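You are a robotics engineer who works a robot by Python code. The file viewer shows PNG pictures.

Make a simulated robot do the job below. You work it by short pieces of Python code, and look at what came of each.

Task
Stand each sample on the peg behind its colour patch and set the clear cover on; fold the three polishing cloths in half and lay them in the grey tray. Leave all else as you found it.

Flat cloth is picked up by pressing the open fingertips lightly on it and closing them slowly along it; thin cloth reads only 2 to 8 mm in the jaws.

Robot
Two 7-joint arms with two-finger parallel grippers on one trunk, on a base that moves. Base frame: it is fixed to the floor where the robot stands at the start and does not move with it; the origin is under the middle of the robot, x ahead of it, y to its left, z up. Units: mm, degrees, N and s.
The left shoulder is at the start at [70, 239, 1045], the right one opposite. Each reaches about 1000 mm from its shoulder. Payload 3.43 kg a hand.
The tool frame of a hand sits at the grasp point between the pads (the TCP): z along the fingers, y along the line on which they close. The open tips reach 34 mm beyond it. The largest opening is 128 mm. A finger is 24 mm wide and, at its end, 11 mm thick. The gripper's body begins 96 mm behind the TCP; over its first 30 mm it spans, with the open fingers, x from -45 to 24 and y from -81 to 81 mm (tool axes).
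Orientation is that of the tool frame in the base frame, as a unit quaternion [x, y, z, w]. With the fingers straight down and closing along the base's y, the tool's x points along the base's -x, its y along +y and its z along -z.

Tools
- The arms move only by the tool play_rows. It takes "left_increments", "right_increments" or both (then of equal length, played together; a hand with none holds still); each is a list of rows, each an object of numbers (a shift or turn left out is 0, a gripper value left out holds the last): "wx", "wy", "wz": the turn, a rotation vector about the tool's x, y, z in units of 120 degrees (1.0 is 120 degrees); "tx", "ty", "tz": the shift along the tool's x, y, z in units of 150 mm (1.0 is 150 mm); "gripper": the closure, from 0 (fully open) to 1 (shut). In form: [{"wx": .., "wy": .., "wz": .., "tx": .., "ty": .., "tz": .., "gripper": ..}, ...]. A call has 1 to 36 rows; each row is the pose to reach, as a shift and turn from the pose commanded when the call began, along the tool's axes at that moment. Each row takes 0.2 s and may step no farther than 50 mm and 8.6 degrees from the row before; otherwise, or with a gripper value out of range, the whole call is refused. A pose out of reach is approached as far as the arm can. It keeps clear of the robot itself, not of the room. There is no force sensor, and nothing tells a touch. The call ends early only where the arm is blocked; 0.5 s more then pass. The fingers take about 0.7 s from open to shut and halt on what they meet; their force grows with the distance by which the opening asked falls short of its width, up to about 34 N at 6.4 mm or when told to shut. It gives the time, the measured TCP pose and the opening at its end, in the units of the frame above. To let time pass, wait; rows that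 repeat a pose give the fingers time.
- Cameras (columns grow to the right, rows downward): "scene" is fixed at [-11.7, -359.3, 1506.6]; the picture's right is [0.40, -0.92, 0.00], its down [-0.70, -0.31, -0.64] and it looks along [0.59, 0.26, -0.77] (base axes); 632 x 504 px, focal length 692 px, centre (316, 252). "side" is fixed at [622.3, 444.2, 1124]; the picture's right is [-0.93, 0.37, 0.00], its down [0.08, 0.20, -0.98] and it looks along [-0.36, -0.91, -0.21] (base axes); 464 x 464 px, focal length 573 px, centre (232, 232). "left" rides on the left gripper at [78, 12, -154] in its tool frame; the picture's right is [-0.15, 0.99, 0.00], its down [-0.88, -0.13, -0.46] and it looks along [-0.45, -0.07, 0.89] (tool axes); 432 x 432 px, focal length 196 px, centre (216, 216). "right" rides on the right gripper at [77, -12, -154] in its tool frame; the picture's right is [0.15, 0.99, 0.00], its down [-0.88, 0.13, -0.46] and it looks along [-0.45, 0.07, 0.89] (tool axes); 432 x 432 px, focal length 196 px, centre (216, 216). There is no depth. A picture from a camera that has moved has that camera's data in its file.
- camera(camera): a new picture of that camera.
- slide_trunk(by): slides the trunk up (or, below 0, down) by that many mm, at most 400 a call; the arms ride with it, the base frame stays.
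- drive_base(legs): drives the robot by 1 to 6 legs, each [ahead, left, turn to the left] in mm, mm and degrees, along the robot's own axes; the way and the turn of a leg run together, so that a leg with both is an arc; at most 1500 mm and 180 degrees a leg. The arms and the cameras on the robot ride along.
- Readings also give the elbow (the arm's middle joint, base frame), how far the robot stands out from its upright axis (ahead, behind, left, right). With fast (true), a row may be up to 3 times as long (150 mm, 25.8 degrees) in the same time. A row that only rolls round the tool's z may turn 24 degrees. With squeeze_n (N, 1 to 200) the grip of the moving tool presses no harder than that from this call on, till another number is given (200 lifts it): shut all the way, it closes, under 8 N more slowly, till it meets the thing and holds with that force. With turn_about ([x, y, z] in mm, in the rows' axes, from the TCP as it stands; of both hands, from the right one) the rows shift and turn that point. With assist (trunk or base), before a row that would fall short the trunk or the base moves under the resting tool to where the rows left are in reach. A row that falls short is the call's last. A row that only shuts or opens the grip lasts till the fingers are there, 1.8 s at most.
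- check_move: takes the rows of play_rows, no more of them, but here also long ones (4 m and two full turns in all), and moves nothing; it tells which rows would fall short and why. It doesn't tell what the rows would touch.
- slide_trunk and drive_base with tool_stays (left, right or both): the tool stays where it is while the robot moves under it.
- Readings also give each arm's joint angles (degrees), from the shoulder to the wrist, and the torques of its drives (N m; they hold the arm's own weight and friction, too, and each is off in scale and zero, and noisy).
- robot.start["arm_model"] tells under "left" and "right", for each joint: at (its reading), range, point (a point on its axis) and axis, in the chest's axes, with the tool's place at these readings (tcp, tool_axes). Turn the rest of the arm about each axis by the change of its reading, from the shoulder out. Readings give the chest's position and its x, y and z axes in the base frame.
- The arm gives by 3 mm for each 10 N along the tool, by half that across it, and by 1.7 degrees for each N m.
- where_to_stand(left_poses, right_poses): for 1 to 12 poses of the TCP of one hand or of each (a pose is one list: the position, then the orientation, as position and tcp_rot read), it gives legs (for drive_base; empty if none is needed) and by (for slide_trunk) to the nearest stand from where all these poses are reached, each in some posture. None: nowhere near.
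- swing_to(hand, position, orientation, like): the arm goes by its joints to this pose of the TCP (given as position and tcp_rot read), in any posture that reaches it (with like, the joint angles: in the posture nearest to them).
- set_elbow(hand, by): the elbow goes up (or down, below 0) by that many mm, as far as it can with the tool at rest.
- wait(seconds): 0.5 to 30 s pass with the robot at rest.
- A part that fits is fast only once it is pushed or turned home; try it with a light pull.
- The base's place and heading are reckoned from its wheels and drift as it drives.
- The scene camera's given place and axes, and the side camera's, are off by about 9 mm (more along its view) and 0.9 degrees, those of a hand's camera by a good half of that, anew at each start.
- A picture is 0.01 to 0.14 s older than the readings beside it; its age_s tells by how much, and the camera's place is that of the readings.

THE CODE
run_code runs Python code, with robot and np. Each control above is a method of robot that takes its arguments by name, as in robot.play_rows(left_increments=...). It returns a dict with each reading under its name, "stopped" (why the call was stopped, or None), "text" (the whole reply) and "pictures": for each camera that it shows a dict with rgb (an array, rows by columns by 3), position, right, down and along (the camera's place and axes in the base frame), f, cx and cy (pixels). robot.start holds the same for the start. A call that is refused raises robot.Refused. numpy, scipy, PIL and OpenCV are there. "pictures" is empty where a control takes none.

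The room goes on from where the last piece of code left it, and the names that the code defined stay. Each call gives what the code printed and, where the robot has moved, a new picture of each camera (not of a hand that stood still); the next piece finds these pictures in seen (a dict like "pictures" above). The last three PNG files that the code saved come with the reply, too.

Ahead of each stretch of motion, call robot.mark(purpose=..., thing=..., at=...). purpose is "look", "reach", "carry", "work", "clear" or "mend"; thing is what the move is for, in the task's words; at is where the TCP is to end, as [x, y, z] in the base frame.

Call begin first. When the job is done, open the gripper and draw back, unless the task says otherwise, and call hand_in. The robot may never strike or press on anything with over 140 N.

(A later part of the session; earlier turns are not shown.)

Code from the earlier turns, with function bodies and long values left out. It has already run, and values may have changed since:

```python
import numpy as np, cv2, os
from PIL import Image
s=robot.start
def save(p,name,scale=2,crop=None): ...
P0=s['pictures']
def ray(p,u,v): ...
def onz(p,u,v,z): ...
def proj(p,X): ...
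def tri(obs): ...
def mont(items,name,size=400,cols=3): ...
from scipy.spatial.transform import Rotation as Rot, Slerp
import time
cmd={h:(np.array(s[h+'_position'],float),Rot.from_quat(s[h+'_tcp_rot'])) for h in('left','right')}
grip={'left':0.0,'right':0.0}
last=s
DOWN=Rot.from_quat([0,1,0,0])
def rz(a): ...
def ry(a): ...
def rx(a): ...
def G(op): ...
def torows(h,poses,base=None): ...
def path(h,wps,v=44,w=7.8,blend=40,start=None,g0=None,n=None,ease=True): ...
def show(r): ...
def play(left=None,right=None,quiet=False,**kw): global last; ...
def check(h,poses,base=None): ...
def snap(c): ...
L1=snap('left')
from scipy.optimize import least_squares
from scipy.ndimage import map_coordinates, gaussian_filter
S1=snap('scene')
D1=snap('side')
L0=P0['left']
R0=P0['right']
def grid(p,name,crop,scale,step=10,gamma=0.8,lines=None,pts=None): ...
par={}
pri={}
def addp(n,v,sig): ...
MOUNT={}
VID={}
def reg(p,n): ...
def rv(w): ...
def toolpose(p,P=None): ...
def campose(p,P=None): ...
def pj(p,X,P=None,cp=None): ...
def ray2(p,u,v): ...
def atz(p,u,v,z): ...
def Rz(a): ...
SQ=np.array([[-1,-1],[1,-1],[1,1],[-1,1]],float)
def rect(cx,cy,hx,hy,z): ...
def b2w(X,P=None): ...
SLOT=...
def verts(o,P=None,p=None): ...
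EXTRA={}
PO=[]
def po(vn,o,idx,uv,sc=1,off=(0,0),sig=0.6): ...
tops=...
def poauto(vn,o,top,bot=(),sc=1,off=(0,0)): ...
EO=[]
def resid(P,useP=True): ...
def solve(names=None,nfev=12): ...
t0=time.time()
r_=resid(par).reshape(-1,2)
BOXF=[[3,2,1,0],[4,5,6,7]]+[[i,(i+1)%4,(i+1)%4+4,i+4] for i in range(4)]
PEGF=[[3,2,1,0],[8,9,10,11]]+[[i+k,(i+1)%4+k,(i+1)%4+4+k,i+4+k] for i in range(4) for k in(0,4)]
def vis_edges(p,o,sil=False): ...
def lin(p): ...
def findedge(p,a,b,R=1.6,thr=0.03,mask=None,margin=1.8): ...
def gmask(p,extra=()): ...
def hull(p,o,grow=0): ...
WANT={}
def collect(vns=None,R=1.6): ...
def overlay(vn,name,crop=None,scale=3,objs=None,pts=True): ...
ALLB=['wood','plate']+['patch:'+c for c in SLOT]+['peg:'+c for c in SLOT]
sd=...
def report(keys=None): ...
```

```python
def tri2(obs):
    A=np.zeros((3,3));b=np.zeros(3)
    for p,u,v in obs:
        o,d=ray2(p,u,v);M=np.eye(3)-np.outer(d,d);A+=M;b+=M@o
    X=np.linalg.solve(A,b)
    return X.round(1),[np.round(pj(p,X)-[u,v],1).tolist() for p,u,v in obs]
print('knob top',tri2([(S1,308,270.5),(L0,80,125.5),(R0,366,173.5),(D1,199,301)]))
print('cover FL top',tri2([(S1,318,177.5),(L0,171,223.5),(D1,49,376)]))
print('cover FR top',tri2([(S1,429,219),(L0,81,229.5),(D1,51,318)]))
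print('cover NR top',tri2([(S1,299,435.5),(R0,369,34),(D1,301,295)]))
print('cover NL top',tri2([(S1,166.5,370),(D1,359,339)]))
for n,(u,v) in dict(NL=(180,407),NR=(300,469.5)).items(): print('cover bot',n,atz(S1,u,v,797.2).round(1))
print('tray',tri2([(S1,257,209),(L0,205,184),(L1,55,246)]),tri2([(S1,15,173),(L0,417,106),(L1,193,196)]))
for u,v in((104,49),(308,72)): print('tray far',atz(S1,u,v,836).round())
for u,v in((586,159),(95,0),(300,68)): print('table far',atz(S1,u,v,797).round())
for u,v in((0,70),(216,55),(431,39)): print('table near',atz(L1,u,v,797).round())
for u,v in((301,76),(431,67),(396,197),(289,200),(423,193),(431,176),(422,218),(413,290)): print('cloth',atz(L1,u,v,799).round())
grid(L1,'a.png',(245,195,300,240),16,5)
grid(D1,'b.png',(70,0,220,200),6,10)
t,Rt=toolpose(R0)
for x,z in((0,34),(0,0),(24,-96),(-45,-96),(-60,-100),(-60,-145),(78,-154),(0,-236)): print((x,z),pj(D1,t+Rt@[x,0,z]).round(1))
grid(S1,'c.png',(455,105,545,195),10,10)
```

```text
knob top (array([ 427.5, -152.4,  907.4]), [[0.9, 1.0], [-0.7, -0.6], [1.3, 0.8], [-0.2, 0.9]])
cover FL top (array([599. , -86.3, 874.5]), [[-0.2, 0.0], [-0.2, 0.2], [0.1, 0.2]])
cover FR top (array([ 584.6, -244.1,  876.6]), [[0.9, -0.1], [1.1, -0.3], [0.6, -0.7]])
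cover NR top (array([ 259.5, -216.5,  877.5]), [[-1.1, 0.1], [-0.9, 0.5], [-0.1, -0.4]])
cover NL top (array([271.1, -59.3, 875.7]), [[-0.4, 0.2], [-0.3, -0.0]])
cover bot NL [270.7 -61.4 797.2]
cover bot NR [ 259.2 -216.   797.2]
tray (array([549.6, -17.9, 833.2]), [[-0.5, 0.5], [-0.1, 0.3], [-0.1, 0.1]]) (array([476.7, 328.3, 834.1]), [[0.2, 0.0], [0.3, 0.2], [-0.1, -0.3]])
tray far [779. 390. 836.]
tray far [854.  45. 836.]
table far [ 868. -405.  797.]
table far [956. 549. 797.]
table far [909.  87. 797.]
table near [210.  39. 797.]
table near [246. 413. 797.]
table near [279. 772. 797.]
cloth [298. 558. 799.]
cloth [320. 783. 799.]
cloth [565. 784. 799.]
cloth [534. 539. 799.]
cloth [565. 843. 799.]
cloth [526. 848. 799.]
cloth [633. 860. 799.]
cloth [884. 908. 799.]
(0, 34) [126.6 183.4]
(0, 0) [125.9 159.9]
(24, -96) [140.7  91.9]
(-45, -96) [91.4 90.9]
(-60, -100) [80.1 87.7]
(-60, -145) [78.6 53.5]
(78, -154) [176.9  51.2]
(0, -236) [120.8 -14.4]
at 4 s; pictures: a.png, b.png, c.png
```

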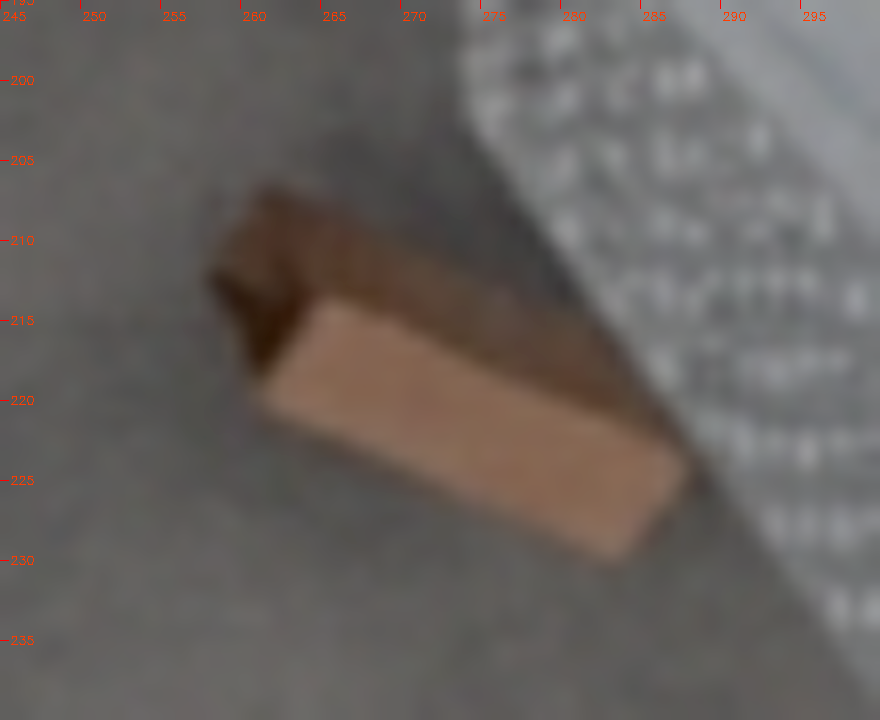

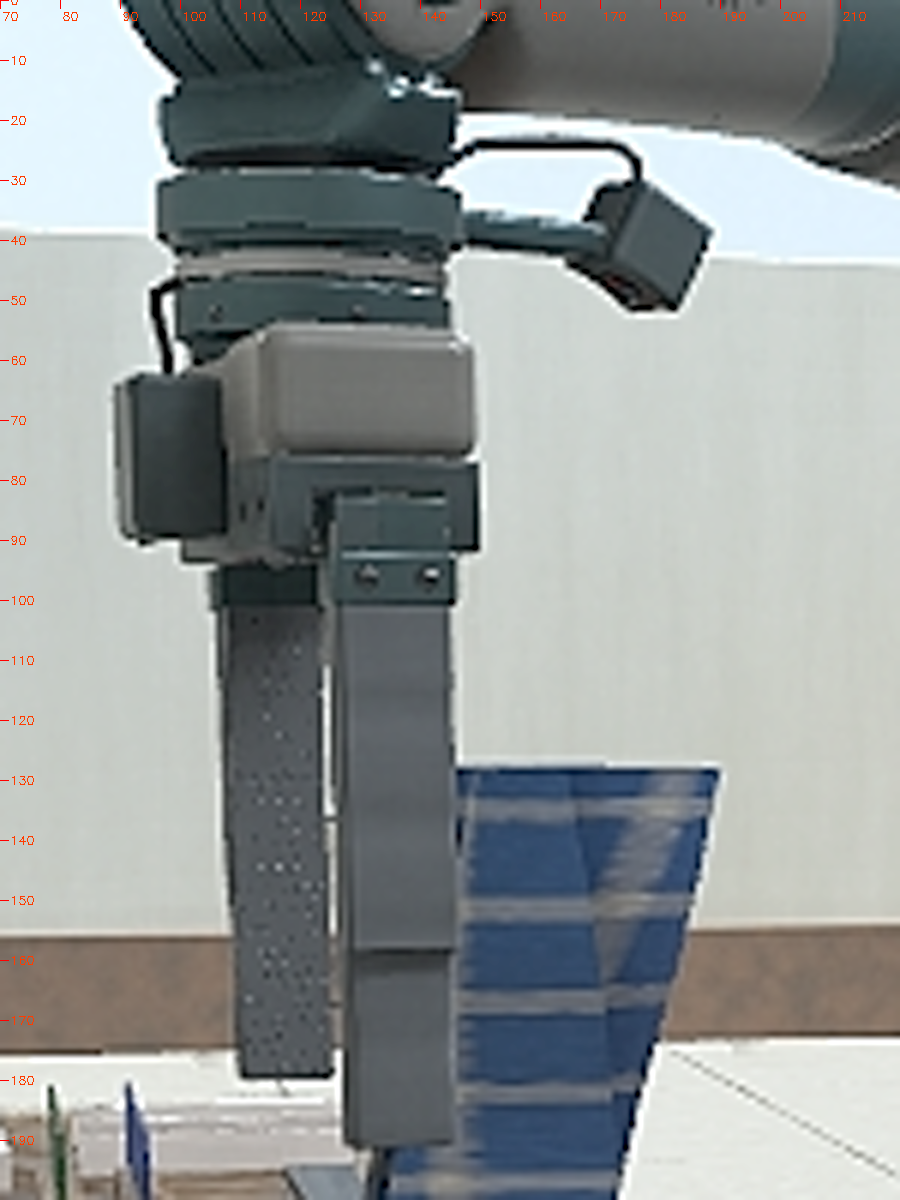

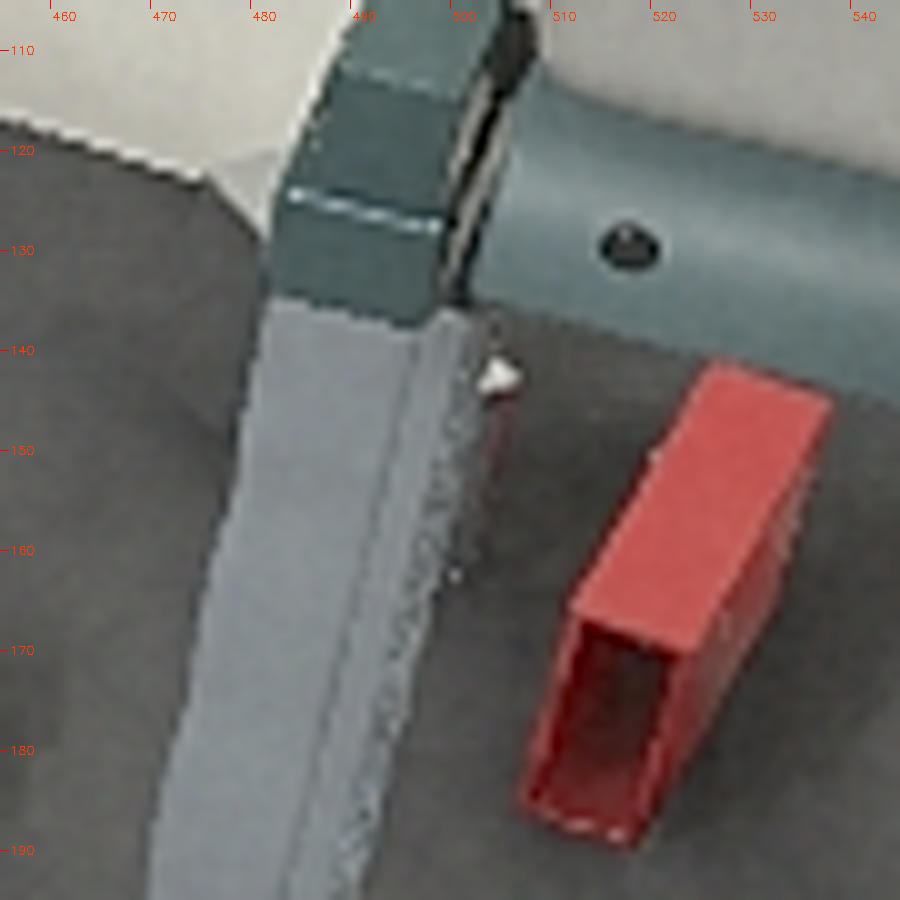

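```python
def addsleeve(c,vn,q):
    p=VID[vn];X=np.array([atz(p,u,v,par['z0'][0]+par['sl'][1]) for u,v in q]);m=X.mean(0);w_,V=np.linalg.eigh(np.cov((X-m)[:,:2].T));a=np.degrees(np.arctan2(V[1,1],V[0,1]));a=(a+90)%180-90
    addp('s:'+c,[m[0],m[1],a],[40,40,20]);Vx=verts('s:'+c)[4:]
    po(vn,'s:'+c,[4+int(np.argmin(np.linalg.norm(Vx[:,:2]-x[:2],axis=1))) for x in X],q,sig=1.0)
    print(c,par['s:'+c].round(1))
addsleeve('brown','L1',[(260.5,220.3),(265.5,213.3),(288.7,224),(283.5,230.6)])
a=atz(S1,475,123,837);b=atz(S1,507,142,837);print(a,b)
AM=s['arm_model']
def chest(r=None):
    r=r or last;return np.array(r['chest position'],float),np.array(r['chest axes'],float).T
ARM={}
for h in('left','right'):
    m=AM[h];ax=np.array(m['axis']);ax/=np.linalg.norm(ax,axis=1)[:,None]
    ARM[h]=dict(q0=np.array(m['at']),lim=np.array(m['range']),pt=np.array(m['point']),ax=ax,tcp=np.array(m['tcp']),R=Rot.from_matrix(np.array(m['tool_axes']).T).as_matrix())
def fk(h,q,ch=None):
    A=ARM[h];t,Rm=ch or chest();t=t.copy();pts=[];axs=[]
    for i in range(7):
        pts.append(Rm@A['pt'][i]+t);axs.append(Rm@A['ax'][i])
        Ri=rv(A['ax'][i]*(q[i]-A['q0'][i]));t=t+Rm@(A['pt'][i]-Ri@A['pt'][i]);Rm=Rm@Ri
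    return Rm@A['tcp']+t,Rm@A['R'],np.array(pts),np.array(axs)
def ik(h,p,Rm,q,ch=None,it=40,null=0.15):
    A=ARM[h];q=np.array(q,float);lo,hi=A['lim'].T;mid=(lo+hi)/2;half=(hi-lo)/2
    for k in range(it):
        x,Rc,pts,axs=fk(h,q,ch)
        e=np.r_[(p-x)/300,cv2.Rodrigues(Rm@Rc.T)[0][:,0]]
        J=np.r_[np.cross(axs,x-pts).T/300,axs.T];Ji=J.T@np.linalg.inv(J@J.T+1e-4*np.eye(6))
        u=(q-mid)/half;dq=Ji@e+((np.eye(7)-Ji@J)@(-null*u**5) if k<it-4 else 0)
        dq*=min(1,0.3/np.abs(dq).max().clip(1e-9));q=np.clip(q+np.degrees(dq),lo,hi)
    x,Rc,pts,axs=fk(h,q,ch)
    return q,np.linalg.norm(p-x)+300*np.linalg.norm(cv2.Rodrigues(Rm@Rc.T)[0]),pts
for h in('left','right'): print(fk(h,last[h+'_joint angles'])[0].round(1),last[h+'_position'],fk(h,last[h+'_joint angles'])[2][3].round())
def ori(head,tilt,up):
    """tool pointing along heading, tilted from vertical; camera on upper side if up"""
    hv=np.array([np.cos(np.radians(head)),np.sin(np.radians(head)),0]);c,s_=np.cos(np.radians(tilt)),np.sin(np.radians(tilt))
    z=s_*hv-c*np.array([0,0,1.]);x=(c*hv+s_*np.array([0,0,1.]))*(1 if up else -1)
    return Rot.from_matrix(np.c_[x,np.cross(z,x),z])
def pegpos(c): return verts('peg:'+c)[:4].mean(0)
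AT,BT=-5,-5
def pickpose(c,sg,tilt,up,at=None,bt=None):
    at=AT if at is None else at;bt=BT if bt is None else bt
    q=par['s:'+c];head=q[2]+(0 if sg>0 else 180);hv=Rz(head)[:,0];Rr=ori(head,tilt,up)
    cen=np.array([q[0],q[1],par['z0'][0]+20]);p=cen+at*hv+[0,0,bt]-34*Rr.as_matrix()[:,2]
    Rs=np.c_[hv,np.cross([0,0,1],hv),[0,0,1]]
    return p,Rr,(Rr.inv().apply(cen-p),Rr.as_matrix().T@Rs)
def placepose(c,sg,inh,dz=0):
    head=par['board'][2]+90*sg;hv=Rz(head)[:,0];a=np.array([0,0,-1.]);b=-hv
    Rs=np.c_[a,np.cross(b,a),b];Rt=Rs@inh[1].T;cen=pegpos(c)+[0,0,30+dz]
    return cen-Rt@inh[0],Rot.from_matrix(Rt)
addp('s:silver',[815,-252,50],[40,40,30])
rng=np.random.default_rng(0)
def best(h,p,Rr,n=5,ch=None):
    out=[];lo,hi=ARM[h]['lim'].T
    for k in range(n):
        q0=np.array([[90,40,-80,90,-60,60,0],[20,80,0,90,-50,60,0],[60,60,-40,90,60,-60,0],[40,40,-40,90,60,60,0],[60,30,-60,90,0,30,0]][k],float)
        q,e,pts=ik(h,p,Rr.as_matrix(),q0,ch,it=50)
        if e<2: out.append((np.minimum(q-lo,hi-q).min(),q,pts[3]))
    return sorted(out,key=lambda x:-x[0])
for c in SLOT: print(c,pegpos(c).round(1))
for h in('left','right'):
  for c in('green','red','silver'):
    for sg in(1,-1):
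      for up in(0,1):
        p,Rr,inh=pickpose(c,1,45,not up);pp,Rp=placepose(c,sg,inh);o=best(h,pp,Rp)
        print(h,'place',c,'head',90*sg,'camup',up,[(round(m),q.round().astype(int).tolist(),e.round().astype(int).tolist()) for m,q,e in o[:2]])
```

```text
brown [565.4 495.3  55.5]
[ 834.17749543 -237.42221303  837.        ] [ 810.77381481 -291.53181885  837.        ]
[ 414.8  382.4 1061.5] [418.4, 380.6, 1060.6] [ 230.  625. 1151.]
[ 458.  -381.2 1055.1] [461.5, -382.5, 1052.6] [ 176. -569. 1298.]
orange [325.6 232.9 820.4]
teal [331.6 294.6 820.4]
red [337.6 356.3 820.4]
blue [343.6 418.  820.4]
green [349.6 479.7 820.4]
silver [396.7 226.  820.4]
gold [402.7 287.7 820.4]
brown [408.7 349.4 820.4]
black [414.6 411.1 820.4]
white [420.6 472.9 820.4]
left place green head 90 camup 0 []
left place green head 90 camup 1 []
left place green head -90 camup 0 [(37, [18, 110, -39, 106, -29, 75, 72], [53, 651, 1171]), (28, [74, 100, -77, 106, -43, 87, 88], [30, 668, 1063])]
left place green head -90 camup 1 [(37, [27, 107, -43, 106, -33, 78, -104], [44, 658, 1145]), (32, [46, 102, -55, 106, -39, 83, -97], [34, 665, 1103])]
left place red head 90 camup 0 []
left place red head 90 camup 1 []
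left place red head -90 camup 0 [(18, [-27, 76, 39, 126, -53, 87, 117], [52, 661, 956]), (18, [49, 100, -54, 126, 137, -69, -80], [45, 667, 1091])]
left place red head -90 camup 1 [(18, [-24, 74, 36, 126, -54, 88, -62], [55, 659, 945]), (18, [43, 101, -50, 126, 138, -68, 99], [46, 666, 1100])]
left place silver head 90 camup 0 [(10, [121, 12, -122, 134, -72, 96, 12], [441, 304, 1250]), (10, [121, 12, -122, 134, -72, 96, 12], [441, 303, 1250])]
left place silver head 90 camup 1 [(10, [121, 12, -122, 134, 108, -97, 12], [443, 305, 1247]), (10, [121, 12, -122, 134, 108, -96, 12], [442, 304, 1249])]
left place silver head -90 camup 0 [(13, [46, 74, -38, 131, 118, -71, -45], [186, 647, 966]), (13, [-30, 119, 13, 131, -28, 38, 96], [201, 614, 1213])]
left place silver head -90 camup 1 [(13, [47, 74, -40, 131, 119, -71, 134], [186, 648, 970]), (13, [42, 72, -33, 131, -62, 73, -44], [187, 644, 953])]
right place green head 90 camup 0 []
right place green head 90 camup 1 []
right place green head -90 camup 0 []
right place green head -90 camup 1 []
right place red head 90 camup 0 [(12, [86, -11, -87, 114, 57, -62, 46], [482, -124, 1015]), (12, [82, -11, -84, 114, 56, -65, 44], [479, -122, 992])]
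right place red head 90 camup 1 [(12, [91, -11, -91, 114, -123, 56, 51], [483, -124, 1054]), (12, [91, -11, -91, 114, -123, 56, 51], [483, -124, 1055])]
right place red head -90 camup 0 []
right place red head -90 camup 1 []
right place silver head 90 camup 0 [(19, [87, 9, -87, 125, 63, -56, 39], [497, -275, 1027]), (19, [77, 8, -77, 125, 62, -67, 32], [488, -265, 954])]
right place silver head 90 camup 1 [(19, [79, 8, -79, 125, -118, 65, 34], [491, -268, 969]), (19, [87, 9, -87, 125, -117, 57, 39], [497, -275, 1023])]
right place silver head -90 camup 0 []
right place silver head -90 camup 1 []
at 4 s; pictures: none, as the robot has not moved
```

```python
def hto(Rr):
    """yaw of closing axis, pitch about it: R = rz(yaw)*ry(pitch)*DOWN"""
    M=(Rr*DOWN.inv()).as_matrix();y=M[:,1];yaw=np.degrees(np.arctan2(-y[0],y[1]));N=Rz(-yaw)@M
    return yaw,np.degrees(np.arctan2(N[0,2],N[0,0]))
def YP(yaw,pit): return rz(yaw)*ry(pit)*DOWN
def between(R0_,R1_,n,wind=0,mode='yp'):
    if mode=='slerp':
        w=(R0_.inv()*R1_).as_rotvec(degrees=True);a=np.linalg.norm(w)
        if wind: w=w*(a-360)/a
        return [R0_*Rot.from_rotvec(w*f,degrees=True) for f in np.linspace(0,1,n)]
    y0,p0=hto(R0_);y1,p1=hto(R1_);d=(y1-y0+180)%360-180
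    if wind: d-=360*np.sign(d)
    return [YP(y0+d*f,p0+(p1-p0)*f) for f in np.linspace(0,1,n)]
def arc(p0,R0_,p1,R1_,zt,wind=0,mode='slerp',n=7,via=None):
    Rs=between(R0_,R1_,n,wind,mode);out=[]
    for k,f in enumerate(np.linspace(0,1,n)):
        p=p0+(p1-p0)*f
        if via is not None: p=p+np.array(via)*4*f*(1-f)
        if 0<k<n-1: p[2]=max(p[2],zt)
        out.append((p,Rs[k],None))
    return out[1:]
def track(h,poses,q,ch=None):
    lo,hi=ARM[h]['lim'].T;mm=999;em=0;Q=[];ez=9999
    for p,Rr,g in poses:
        q,e,pts=ik(h,p,Rr.as_matrix(),q,ch,it=8,null=0.12);mm=min(mm,np.minimum(q-lo,hi-q).min());em=max(em,e);Q.append(q);ez=min(ez,pts[3][2])
        if e>30:break
    return q,round(mm),round(em),round(ez),np.array(Q)
UP=np.array([0,0,1.])
def simjob(h,c,sg,tilt,up,q,start,verbose=True):
    p,Rr,inh=pickpose(c,sg,tilt,up);pp,Rp=placepose(c,-1 if h=='left' else 1,inh);res=[]
    for m1 in('slerp','yp'):
      for w1 in(0,1):
        A=path(h,arc(start[0],start[1],p+70*UP,Rr,950,w1,m1)+[(p,Rr,None)],start=start,v=60,w=12)
        q1,mm1,e1,ez1,_=track(h,A,q)
        if e1>3: continue
        for m2 in('slerp','yp'):
          for w2 in(0,1):
            B=path(h,[(p+70*UP,Rr,None)]+arc(p+70*UP,Rr,pp+50*UP,Rp,950,w2,m2)+[(pp,Rp,None)],start=(p,Rr),v=60,w=12)
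            q2,mm2,e2,ez2,_=track(h,B,q1)
            if e2<=3: res.append((len(A)+len(B),min(mm1,mm2),(m1,w1,m2,w2),q1,q2,min(ez1,ez2)))
    res.sort(key=lambda r:r[0]-min(r[1],15))
    if verbose:
        print(h,c,'sg',sg,'tilt',tilt,'up',up,'NONE' if not res else '')
        for r in res[:2]: print('   ',r[0],r[1],r[2],r[3].round().astype(int),r[4].round().astype(int),r[5])
    return res,(pp+50*UP,Rp)
t0=time.time()
qL=np.array(last['left_joint angles'])
ends={}
for up in(1,0):
    res,e=simjob('left','brown',1,45,up,qL,cmd['left'])
    if res: ends[up]=(res[0][4],e)
print(time.time()-t0)
for u0,(q,e) in ends.items():
  print('--- after place with pick-up flag',u0)
  for c,sg in(('black',1),('blue',-1),('white',1)):
    for up in(1,0): simjob('left',c,sg,45 if c!='white' else 35,up,q,e)
```

```text
left brown sg 1 tilt 45 up 1 
    34 3 ('yp', 1, 'slerp', 0) [  94   65 -103  129 -134  104  117] [ 93  88 -93 117 -47  74 107] 1045
    34 3 ('yp', 1, 'yp', 0) [  94   65 -103  129 -134  104  117] [ 94  88 -94 117 -47  74 107] 1045
left brown sg 1 tilt 45 up 0 
    20 5 ('yp', 0, 'slerp', 0) [ 101   65 -111  129 -132  101  -61] [ 95  88 -94 117 -47  74 -73] 1046
    20 5 ('yp', 0, 'yp', 0) [ 101   65 -111  129 -132  101  -61] [ 96  88 -96 117 -47  74 -73] 1046
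0.5972428321838379
--- after place with pick-up flag 1
left black sg 1 tilt 45 up 1 NONE
left black sg 1 tilt 45 up 0 NONE
left blue sg -1 tilt 45 up 1 
    45 7 ('slerp', 1, 'slerp', 1) [ 80  35 -84 119 -52  98 -92] [ 81 100 -82 116 -45  81  97] 963
    49 2 ('yp', 1, 'slerp', 1) [ 85  35 -91 119 -50  93 -95] [ 82 100 -83 116 -45  81  97] 1014
left blue sg -1 tilt 45 up 0 
    24 10 ('slerp', 0, 'slerp', 0) [ 90  35 -97 119 -49  90  82] [ 84 100 -85 116 -45  82 -83] 1039
    24 10 ('yp', 0, 'slerp', 0) [ 90  35 -97 119 -49  90  82] [ 84 100 -85 116 -45  82 -83] 1039
left white sg 1 tilt 35 up 1 
    30 10 ('slerp', 0, 'slerp', 0) [ 100  -13 -106   71 -111   73   91] [ 83  90 -89  92 -35  90  84] 1041
    30 10 ('slerp', 0, 'yp', 0) [ 100  -13 -106   71 -111   73   91] [ 90  90 -95  92 -35  90  84] 1041
left white sg 1 tilt 35 up 0 
    41 0 ('yp', 1, 'slerp', 0) [ 101  -14 -108   71 -109   72  -89] [ 83  90 -88  92 -35  90 -96] 1041
    41 0 ('yp', 1, 'yp', 0) [ 101  -14 -108   71 -109   72  -89] [ 89  90 -94  92 -35  90 -96] 1041
--- after place with pick-up flag 0
left black sg 1 tilt 45 up 1 NONE
left black sg 1 tilt 45 up 0 NONE
left blue sg -1 tilt 45 up 1 
    33 15 ('slerp', 0, 'slerp', 1) [ 88  35 -95 119 -49  91 -97] [ 82 100 -83 116 -45  81  97] 1031
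    33 15 ('yp', 0, 'slerp', 1) [ 88  35 -95 119 -49  91 -97] [ 82 100 -83 116 -45  81  97] 1031
left blue sg -1 tilt 45 up 0 
    27 10 ('slerp', 0, 'slerp', 0) [  98   33 -107  119  -45   84   76] [ 88 100 -88 116 -45  82 -82] 1045
    28 4 ('yp', 0, 'slerp', 0) [  98   33 -107  119  -45   84   76] [ 88 100 -88 116 -45  82 -82] 1045
left white sg 1 tilt 35 up 1 
    30 10 ('slerp', 0, 'slerp', 0) [  97  -13 -102   71 -114   76   89] [ 82  90 -88  92 -35  90  84] 1041
    30 10 ('slerp', 0, 'yp', 0) [  97  -13 -102   71 -114   76   89] [ 89  90 -95  92 -35  90  84] 1041
left white sg 1 tilt 35 up 0 
    30 10 ('slerp', 0, 'slerp', 0) [ 100  -13 -106   71 -111   73  -89] [ 82  90 -88  92 -35  90 -96] 1041
    30 10 ('slerp', 0, 'yp', 0) [ 100  -13 -106   71 -111   73  -89] [ 88  90 -94  92 -35  90 -96] 1041
at 4 s; pictures: none, as the robot has not moved
```

```python
chest_real=chest
def plan(h,seq,dz,q,start,beam=4):
    global chest
    t,Rm=chest_real();chest=lambda r=None:(t+[0,0,dz],Rm)
    q,_,_=ik(h,start[0],start[1].as_matrix(),q)
    st=[(0,q,start,[])]
    for c,opts in seq:
        nx=[]
        for cost,q,e,hist in st:
            for sg,tilt,up in opts:
                res,e2=simjob(h,c,sg,tilt,up,q,e,False)
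                if res:
                    r=res[0];nx.append((cost+r[0]-min(r[1],15),r[4],e2,hist+[(c,sg,tilt,up,r[0],r[1],r[2],r[3].round().astype(int).tolist(),r[4].round().astype(int).tolist(),r[5])]))
        if not nx: print('fail at',c);break
        nx.sort(key=lambda x:x[0]);seen_=set();st=[]
        for x in nx:
            k=(x[3][-1][3],int(x[1][6]>0),int(x[1][5]>0))
            if k not in seen_: seen_.add(k);st.append(x)
        st=st[:beam]
    chest=chest_real
    print(h,'dz',dz,'cost',st[0][0])
    for x in st[0][3]: print('   ',x)
o=lambda sg,t:[(sg,t,1),(sg,t,0)]
t0=time.time()
for dz in(100,170):
    plan('left',[('brown',o(1,45)),('black',o(1,45)),('blue',o(-1,45)),('white',o(1,35)),('green',o(1,35))],dz,qL,cmd['left'])
    plan('right',[('red',o(1,40)),('teal',o(-1,45)),('gold',o(1,45)),('orange',o(1,45)),('silver',o(1,45))],dz,np.array(last['right_joint angles']),cmd['right'])
print(time.time()-t0)
```

```text
fail at black
left dz 100 cost 10
    ('brown', 1, 45, 0, 20, 10, ('slerp', 0, 'slerp', 0), [86, 63, -111, 125, -144, 97, -55], [78, 86, -93, 115, -51, 64, -83], 1118)
fail at red
right dz 100 cost 0
fail at black
left dz 170 cost 10
    ('brown', 1, 45, 0, 20, 10, ('slerp', 0, 'slerp', 0), [75, 60, -108, 119, -151, 93, -53], [66, 83, -91, 111, -53, 57, -90], 1144)
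fail at red
right dz 170 cost 0
3.3214359283447266
at 4 s; pictures: none, as the robot has not moved
```

```python
t_,Rm_=chest_real()
for dz in(0,100,170):
  ch=(t_+[0,0,dz],Rm_)
  for h,c,sg,tl in(('left','black',1,45),('left','black',1,30),('right','black',-1,30),('right','red',1,40)):
    for up in(1,0):
        p,Rr,inh=pickpose(c,sg,tl,up);pp,Rp=placepose(c,-1 if h=='left' else 1,inh)
        f=lambda o:[(round(m),q.round().astype(int).tolist()) for m,q,e in o[:1]]
        print(dz,h,c,tl,up,'pick',f(best(h,p,Rr,ch=ch)),'place',f(best(h,pp,Rp,ch=ch)))
p,Rr,inh=pickpose('red',1,40,1);pp,Rp=placepose('red',1,inh)
for w1 in (0,1):
    A=arc(cmd['right'][0],cmd['right'][1],p+70*UP,Rr,950,w1,'yp')+[(p,Rr,None),(p+70*UP,Rr,None)]
    for w2 in(0,1):
        print(w1,w2);check('right',A+arc(p+70*UP,Rr,pp+50*UP,Rp,950,w2,'slerp')+[(pp,Rp,None)])
```

```text
0 left black 45 1 pick [] place [(36, [-5, 99, -4, 108, -38, 74, 91])]
0 left black 45 0 pick [] place [(34, [68, 90, -68, 108, -46, 81, -81])]
0 left black 30 1 pick [] place [(38, [-15, 98, -3, 100, -23, 77, 76])]
0 left black 30 0 pick [] place [(34, [58, 90, -66, 100, -31, 81, -94])]
0 right black 30 1 pick [(6, [79, 34, -77, 138, -91, 71, 0])] place [(14, [75, -9, -85, 103, 47, -47, 35])]
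0 right black 30 0 pick [(6, [77, 34, -75, 138, 89, -73, 0])] place [(14, [75, -9, -85, 103, -133, 47, 35])]
0 right red 40 1 pick [(45, [83, 49, -85, 99, 51, -70, -118])] place [(14, [81, -9, -86, 116, 50, -61, 47])]
0 right red 40 0 pick [(38, [92, 49, -97, 99, -126, 65, -113])] place [(14, [85, -9, -89, 116, -130, 58, 51])]
100 left black 45 1 pick [] place [(38, [43, 88, -57, 106, -49, 72, 90])]
100 left black 45 0 pick [] place [(38, [32, 88, -45, 106, -50, 72, -90])]
100 left black 30 1 pick [] place [(40, [63, 86, -85, 96, -31, 75, 73])]
100 left black 30 0 pick [] place [(39, [47, 86, -68, 96, -33, 76, -106])]
100 right black 30 1 pick [(8, [62, 34, -77, 136, -105, 74, -7])] place [(15, [60, -8, -86, 98, 39, -45, 25])]
100 right black 30 0 pick [(8, [63, 34, -78, 136, 75, -73, -7])] place [(15, [58, -8, -84, 98, -140, 46, 22])]
100 right red 40 1 pick [(48, [73, 47, -84, 96, 42, -64, -114])] place [(15, [62, -8, -88, 114, 39, -64, 35])]
100 right red 40 0 pick [(40, [55, 43, -55, 96, 35, -75, 51])] place [(15, [64, -8, -90, 114, -141, 62, 38])]
170 left black 45 1 pick [(3, [16, 39, -48, 141, -132, 70, -8])] place [(42, [42, 85, -65, 102, -51, 66, 83])]
170 left black 45 0 pick [(3, [0, 20, -23, 141, -131, 91, 153])] place [(42, [30, 84, -51, 102, -52, 68, -95])]
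170 left black 30 1 pick [(2, [42, 37, -73, 142, -133, 80, 15])] place [(44, [55, 82, -85, 91, -31, 71, 65])]
170 left black 30 0 pick [(2, [13, 18, -35, 142, -137, 108, 167])] place [(42, [39, 81, -67, 91, -34, 73, -112])]
170 right black 30 1 pick [(13, [33, 27, -54, 131, 63, -93, 157])] place [(16, [52, -7, -87, 93, 37, -40, 18])]
170 right black 30 0 pick [(13, [52, 35, -78, 131, 67, -72, -13])] place [(16, [48, -7, -83, 93, -143, 43, 12])]
170 right red 40 1 pick [(53, [67, 45, -85, 91, 36, -59, -113])] place [(17, [51, -6, -88, 109, 33, -61, 26])]
170 right red 40 0 pick [(46, [47, 40, -52, 91, 29, -69, 49])] place [(17, [54, -6, -90, 109, -147, 59, 30])]
0 0
right hand would fall short: row 2, 3, 4, 5, 6, 7, 8, 9, 10, 11, 12, 13, 14, 15 (row 2: joint 1, 6, 7 at its end (1 is at the shoulder); short by 30.0 mm and 15.0 degrees; another posture of the arm reaches the last pose; with assist the robot looks for a place from which the rows are in reach)
0 1
right hand would fall short: row 2, 3, 4, 5, 6, 7, 8, 9, 10, 11, 12, 13, 14, 15 (row 2: joint 1, 6, 7 at its end (1 is at the shoulder); short by 30.0 mm and 15.0 degrees; another posture of the arm reaches the last pose; with assist the robot looks for a place from which the rows are in reach)
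1 0
right hand would fall short: row 6, 7, 8, 9, 10, 11, 12, 13, 14, 15 (row 6: joint 1, 2 at its end (1 is at the shoulder); short by 45.0 mm and 214.0 degrees; another posture of the arm reaches the last pose; with assist the robot looks for a place from which the rows are in reach)
1 1
right hand would fall short: row 6, 7, 8, 9, 10, 11, 12, 13, 14, 15 (row 6: joint 1, 2 at its end (1 is at the shoulder); short by 45.0 mm and 214.0 degrees; another posture of the arm reaches the last pose; with assist the robot looks for a place from which the rows are in reach)
at 4 s; pictures: scene, side
```

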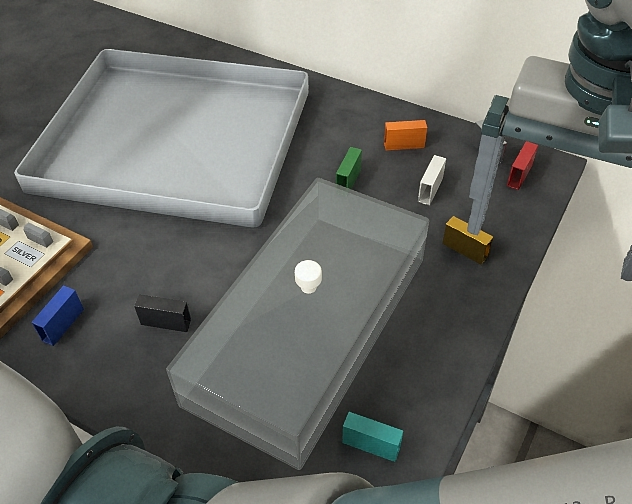

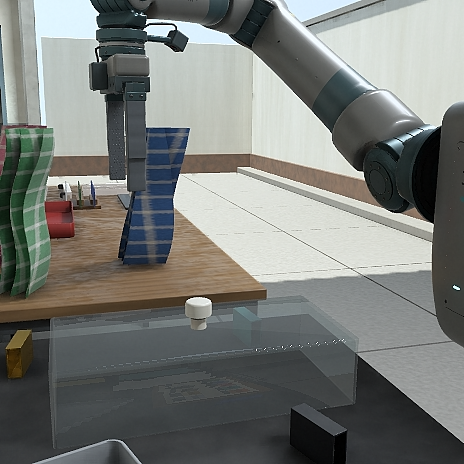

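```python
for dz in(0,100,170):
    plan('left',[('brown',o(1,45)),('black',o(-1,35)+o(-1,30)),('blue',o(-1,45)+o(-1,35)),('white',o(1,35)),('green',o(1,35))],dz,qL,cmd['left'])
    plan('right',[('red',o(1,40)),('teal',o(-1,45)),('gold',o(1,45)),('orange',o(1,45)),('silver',o(1,45))],dz,np.array([80,50,-80,110,10,-90,60.]),cmd['right'])
    plan('right',[('red',o(1,40)),('teal',o(-1,45)),('gold',o(1,45)),('orange',o(1,45)),('silver',o(1,45))],dz,np.array([80,50,-80,110,-150,90,-120.]),cmd['right'])
```

```text
left dz 0 cost 75
    ('brown', 1, 45, 0, 20, 8, ('yp', 0, 'slerp', 0), [102, 64, -112, 129, -132, 101, -60], [95, 88, -95, 117, -47, 74, -73], 1046)
    ('black', -1, 30, 0, 20, 9, ('slerp', 0, 'slerp', 0), [111, -5, -109, 112, -61, 89, 29], [85, 90, -94, 100, -31, 81, -95], 1039)
    ('blue', -1, 45, 0, 28, 10, ('slerp', 0, 'slerp', 0), [96, 34, -105, 119, -46, 85, 77], [87, 100, -87, 116, -45, 82, -82], 1046)
    ('white', 1, 35, 0, 31, 10, ('slerp', 0, 'slerp', 0), [99, -13, -105, 71, -111, 74, -90], [82, 90, -87, 92, -35, 90, -96], 1041)
    ('green', 1, 35, 0, 28, 22, ('slerp', 0, 'slerp', 0), [102, 1, -106, 95, -115, 78, -78], [85, 99, -91, 100, -36, 90, -97], 1045)
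right dz 0 cost 126
    ('red', 1, 40, 0, 35, 11, ('slerp', 0, 'yp', 1), [92, 49, -97, 99, 54, -65, 67], [99, -10, -99, 116, 48, -45, -115], 1053)
    ('teal', -1, 45, 0, 39, 3, ('yp', 0, 'yp', 0), [85, 97, -94, 138, 124, -59, -65], [98, -4, -96, 124, 55, -51, -120], 1045)
    ('gold', 1, 45, 0, 39, 17, ('yp', 1, 'slerp', 1), [80, 67, -83, 97, 122, -59, -56], [93, 1, -92, 117, 63, -50, -138], 1014)
    ('orange', 1, 45, 1, 28, 11, ('slerp', 0, 'slerp', 0), [98, 3, -113, 65, 69, -97, -57], [91, 3, -91, 133, 54, -59, 56], 1055)
    ('silver', 1, 45, 0, 35, 10, ('slerp', 0, 'slerp', 1), [77, 47, -75, 77, 100, -53, -28], [93, 9, -93, 125, 62, -50, -137], 986)
right dz 0 cost 114
    ('red', 1, 40, 0, 25, 10, ('slerp', 0, 'slerp', 0), [95, 48, -101, 99, -125, 63, -111], [86, -9, -90, 116, -130, 56, 52], 1019)
    ('teal', -1, 45, 0, 39, 3, ('yp', 0, 'yp', 0), [91, 97, -100, 138, -56, 59, 115], [97, -4, -95, 124, -125, 52, 59], 1039)
    ('gold', 1, 45, 0, 39, 17, ('yp', 1, 'slerp', 1), [90, 67, -97, 97, -53, 55, 120], [93, 1, -93, 117, -117, 49, 42], 1043)
    ('orange', 1, 45, 0, 25, 11, ('slerp', 0, 'slerp', 0), [101, 1, -121, 65, -104, 92, -56], [94, 3, -93, 133, -126, 56, 59], 1076)
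    ('silver', 1, 45, 1, 35, 10, ('slerp', 0, 'slerp', 1), [81, 48, -81, 77, -76, 50, -29], [95, 9, -95, 125, -118, 47, -135], 1003)
left dz 100 cost 79
    ('brown', 1, 45, 0, 20, 10, ('slerp', 0, 'slerp', 0), [86, 63, -111, 125, -144, 97, -55], [78, 86, -93, 115, -51, 64, -83], 1118)
    ('black', -1, 30, 0, 20, 4, ('slerp', 0, 'slerp', 0), [97, -5, -113, 110, -74, 90, 34], [74, 86, -97, 96, -30, 74, -108], 1123)
    ('blue', -1, 45, 1, 33, 17, ('slerp', 0, 'slerp', 1), [78, 34, -97, 115, -61, 89, -101], [69, 97, -88, 114, -48, 69, 85], 1061)
    ('white', 1, 35, 1, 31, 9, ('slerp', 0, 'slerp', 0), [88, -14, -107, 69, -122, 72, 92], [67, 87, -86, 88, -35, 82, 72], 1117)
    ('green', 1, 35, 1, 28, 19, ('slerp', 0, 'slerp', 0), [90, 1, -107, 92, -127, 78, 103], [68, 95, -92, 97, -35, 80, 68], 1122)
right dz 100 cost 124
    ('red', 1, 40, 1, 34, 12, ('slerp', 0, 'slerp', 0), [86, 47, -103, 96, 45, -57, -106], [63, -8, -89, 114, 39, -63, 37], 958)
    ('teal', -1, 45, 1, 39, 0, ('yp', 0, 'yp', 0), [67, 92, -96, 133, 117, -45, 105], [85, -5, -103, 122, 41, -52, 59], 995)
    ('gold', 1, 45, 1, 39, 15, ('yp', 1, 'slerp', 1), [69, 65, -82, 93, 121, -52, 116], [77, 2, -94, 115, 51, -53, 37], 1045)
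    ('orange', 1, 45, 1, 25, 12, ('slerp', 0, 'slerp', 0), [90, 1, -117, 60, 65, -92, -54], [72, 5, -94, 131, 42, -64, 46], 1012)
    ('silver', 1, 45, 0, 35, 9, ('slerp', 0, 'slerp', 1), [68, 45, -73, 73, 99, -46, -34], [85, 9, -102, 123, 47, -46, -134], 1033)
right dz 100 cost 112
    ('red', 1, 40, 0, 25, 15, ('slerp', 0, 'slerp', 0), [82, 47, -98, 96, -136, 59, -108], [65, -8, -90, 114, -141, 61, 39], 970)
    ('teal', -1, 45, 0, 39, 0, ('yp', 0, 'yp', 0), [69, 92, -98, 133, -63, 46, 105], [83, -4, -102, 122, -138, 54, 57], 1010)
    ('gold', 1, 45, 0, 39, 15, ('yp', 1, 'slerp', 1), [74, 65, -90, 93, -56, 50, 114], [79, 2, -96, 115, -129, 51, 39], 1061)
    ('orange', 1, 45, 0, 25, 12, ('slerp', 0, 'slerp', 0), [91, 0, -121, 60, -111, 89, -53], [74, 5, -95, 131, -138, 63, 48], 1022)
    ('silver', 1, 45, 1, 35, 9, ('slerp', 0, 'slerp', 1), [70, 46, -77, 73, -79, 45, -35], [84, 9, -101, 123, -132, 47, -135], 1043)
left dz 170 cost 80
    ('brown', 1, 45, 0, 20, 10, ('slerp', 0, 'slerp', 0), [75, 60, -108, 119, -151, 93, -53], [66, 83, -91, 111, -53, 57, -90], 1144)
    ('black', -1, 30, 0, 20, 4, ('slerp', 0, 'slerp', 0), [87, -5, -115, 106, -83, 92, 34], [65, 82, -98, 91, -29, 71, -116], 1171)
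    ('blue', -1, 45, 1, 33, 18, ('slerp', 0, 'slerp', 1), [71, 33, -99, 110, -68, 88, -105], [61, 94, -91, 111, -48, 61, 78], 1086)
    ('white', 1, 35, 1, 31, 8, ('slerp', 0, 'slerp', 0), [80, -15, -108, 64, -129, 70, 92], [56, 83, -84, 84, -35, 78, 64], 1138)
    ('green', 1, 35, 1, 28, 19, ('slerp', 0, 'slerp', 0), [82, 0, -108, 88, -134, 77, 103], [57, 91, -91, 92, -33, 74, 59], 1143)
right dz 170 cost 114
    ('red', 1, 40, 1, 34, 16, ('slerp', 0, 'slerp', 0), [79, 45, -103, 91, 39, -52, -102], [50, -6, -87, 109, 33, -62, 26], 945)
    ('teal', -1, 45, 1, 39, 1, ('yp', 0, 'yp', 0), [50, 87, -90, 127, 115, -38, 99], [76, -4, -108, 118, 33, -51, 56], 969)
    ('gold', 1, 45, 1, 39, 16, ('yp', 1, 'slerp', 1), [58, 61, -76, 88, 118, -50, 111], [67, 3, -95, 111, 45, -52, 31], 1046)
    ('orange', 1, 45, 1, 25, 15, ('slerp', 0, 'slerp', 0), [82, -1, -115, 53, 59, -89, -55], [59, 7, -94, 127, 35, -64, 36], 993)
    ('silver', 1, 45, 0, 35, 12, ('slerp', 0, 'slerp', 1), [61, 42, -70, 67, 99, -44, -41], [78, 9, -107, 119, 39, -43, -134], 1032)
right dz 170 cost 105
    ('red', 1, 40, 0, 25, 17, ('slerp', 0, 'slerp', 0), [74, 45, -96, 91, -142, 55, -107], [52, -6, -89, 109, -147, 60, 28], 957)
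    ('teal', -1, 45, 0, 39, 1, ('yp', 0, 'yp', 0), [53, 87, -93, 128, -65, 38, 99], [74, -3, -106, 118, -146, 53, 53], 985)
    ('gold', 1, 45, 1, 33, 12, ('slerp', 0, 'slerp', 1), [64, 62, -85, 88, -57, 47, -72], [77, 1, -105, 111, -137, 44, -137], 1094)
    ('orange', 1, 45, 0, 28, 15, ('slerp', 0, 'slerp', 0), [81, -1, -114, 53, -122, 89, -55], [60, 7, -95, 127, -145, 63, 38], 1001)
    ('silver', 1, 45, 1, 35, 12, ('slerp', 0, 'slerp', 1), [63, 42, -73, 67, -79, 42, -41], [75, 9, -104, 119, -139, 45, -138], 1037)
at 4 s; pictures: none, as the robot has not moved
```

```python
def boxpts(xr,yr,zr,st=12):
    g=[np.linspace(a,b,max(2,int(np.ceil((b-a)/st))+1)) for a,b in(xr,yr,zr)]
    X=np.stack(np.meshgrid(*g,indexing='ij'),-1).reshape(-1,3)
    return X[((X==[xr[0],yr[0],zr[0]])|(X==[xr[1],yr[1],zr[1]])).any(1)]
BODY=np.r_[boxpts((-25,25),(-83,83),(-140,-96)),boxpts((-48,-25),(-30,30),(-136,-96)),boxpts((-38,38),(-38,38),(-280,-140),19),boxpts((64,98),(-30,30),(-184,-153))]
def gpts(op):
    o_=op/2;F=[]
    for sg in(1,-1):
        F+=[boxpts((-12,12),sorted((sg*o_,sg*(o_+11))),(0,34),8),boxpts((-12,12),sorted((sg*o_,sg*(o_+16))),(-96,0))]
    return np.concatenate(F)
OBS={'cover':([428.5,-151.5,836.5],-4.7,[164,79.5,39.5]),'knob':([427.5,-152,892],0,[15,15,16]),'tray':([664.5,186,815.5],11.7,[156,178,18.5]),'wall':([1020,87,1200],-5.3,[100,2000,900])}
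placed=set();held={'left':None,'right':None}
def obstacles(skip=()):
    O=dict(OBS);b=par['board'];z0=par['z0'][0]
    O['table']=([600,560,z0-20],-5.3,[345,940,20]);O['wood']=([b[0],b[1],z0+7.5],b[2],[90,176,7.5]);O['plate']=([b[0],b[1],z0+11.6],b[2],[74,160,11.6])
    for c in SLOT:
        pp=pegpos(c)
        if c in placed: O['s:'+c]=(pp+[0,0,30],b[2],[9,20,30])
        else:
            O['peg:'+c]=(pp+[0,0,11],b[2],[6,17,11])
            if c not in [x[0] for x in held.values() if x]: q=par['s:'+c];O['s:'+c]=([q[0],q[1],z0+20],q[2],[30,9,20])
    return {k:v for k,v in O.items() if k not in skip}
def sdist(X,ob):
    c,a,hd=ob;d=np.abs((X-np.array(c))@Rz(a))-hd
    return (np.linalg.norm(np.maximum(d,0),axis=1)+np.minimum(d.max(1),0)).min()
def clear(h,poses,skip=(),thr=22,op=None,q=None):
    O=obstacles(skip);res={};q=np.array(last[h+'_joint angles']) if q is None else q
    prev=(cmd[h][0],cmd[h][1])
    for k,(p,Rr,g) in enumerate(poses):
        Rm=Rr.as_matrix();o_=op or (18 if held[h] else 128*(1-(grip[h] if g is None else g)))
        parts={'fing':gpts(o_)@Rm.T+p,'body':BODY@Rm.T+p}
        if held[h]: inh=held[h][1];parts['held']=(boxpts((-30,30),(-9,9),(-20,20),9)@inh[1].T+inh[0])@Rm.T+p
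        q,e,pts=ik(h,p,Rm,q,it=8,null=.12);parts['arm']=np.r_[np.linspace(pts[1],pts[3],10),np.linspace(pts[3],pts[5],10)]
        for n,ob in O.items():
            for pn,X in parts.items():
                d=sdist(X,ob)-(60 if pn=='arm' else 0)
                if d<res.get((pn,n),(thr,))[0]: res[pn,n]=(round(d),k)
    print('clearances',len(poses),'rows',{a+'/'+b:v for (a,b),v in sorted(res.items(),key=lambda x:x[1])})
    return res
def pre(p,Rr,d=60):
    v=UP-Rr.as_matrix()[:,2];return p+d*v/np.linalg.norm(v)
p,Rr,inh=pickpose('brown',1,45,0)
p1=pre(p,Rr,65)
A=path('left',arc(*cmd['left'],p1,Rr,0,0,'yp')[:-1]+[(p1,Rr,None)])
A=[(a,b,G(52)*min(1,(k+1)/(len(A)-1))) for k,(a,b,g) in enumerate(A)]
clear('left',A+[(p,Rr,G(52))]);
pp,Rp=placepose('brown',-1,inh)
check('left',A+[(p,Rr,None),(p+70*UP,Rr,None)]+arc(p+70*UP,Rr,pp+50*UP,Rp,950)+[(pp,Rp,None)])
```

```text
clearances 12 rows {'fing/table': (7, 11), 'fing/s:brown': (17, 11)}
every row is in reach
at 4 s; pictures: scene, side
```

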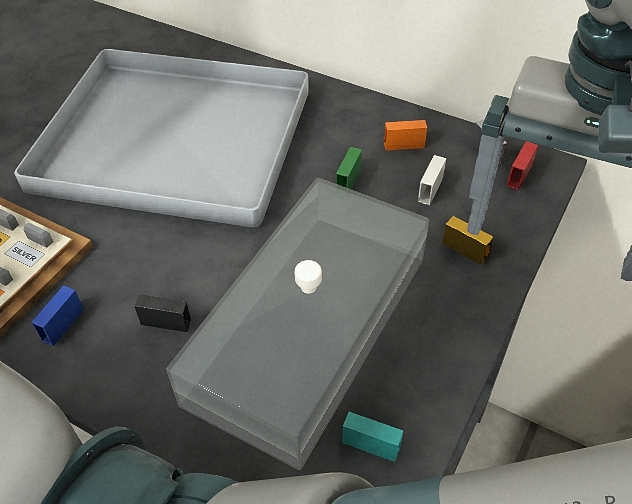

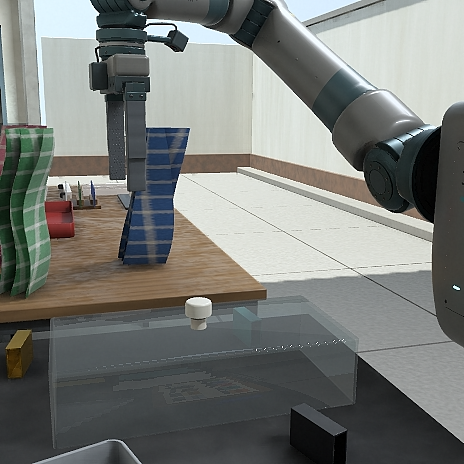

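```python
robot.mark(purpose='reach',thing='brown sample',at=p.round().tolist())
r=play(left=A)
L2=reg(snap('left'),'L2')
WANT['L2']=(['s:brown','wood','plate','peg:white','peg:black','f:+','f:-'],[])
overlay('L2','a.png',pts=False)
```

```text
t 6.4 stopped None
left [533.1, 451.4, 896.6] err [-1.8  0.5  0.3] 0.2 open 51.5 q [103.4, 64.6, -102.5, 133.2, -125.1, 109.4, -62.2] elb [278.0, 613.0, 1088.0]
right [461.4, -382.6, 1052.6] err [-0.1  0.9  0.2] 0.1 open 128.0 q [-17.2, 127.1, 32.7, 113.4, -53.5, 85.4, -141.7] elb [177.0, -569.9, 1298.0]
at 6 s; pictures: scene, left, side, a.png
```

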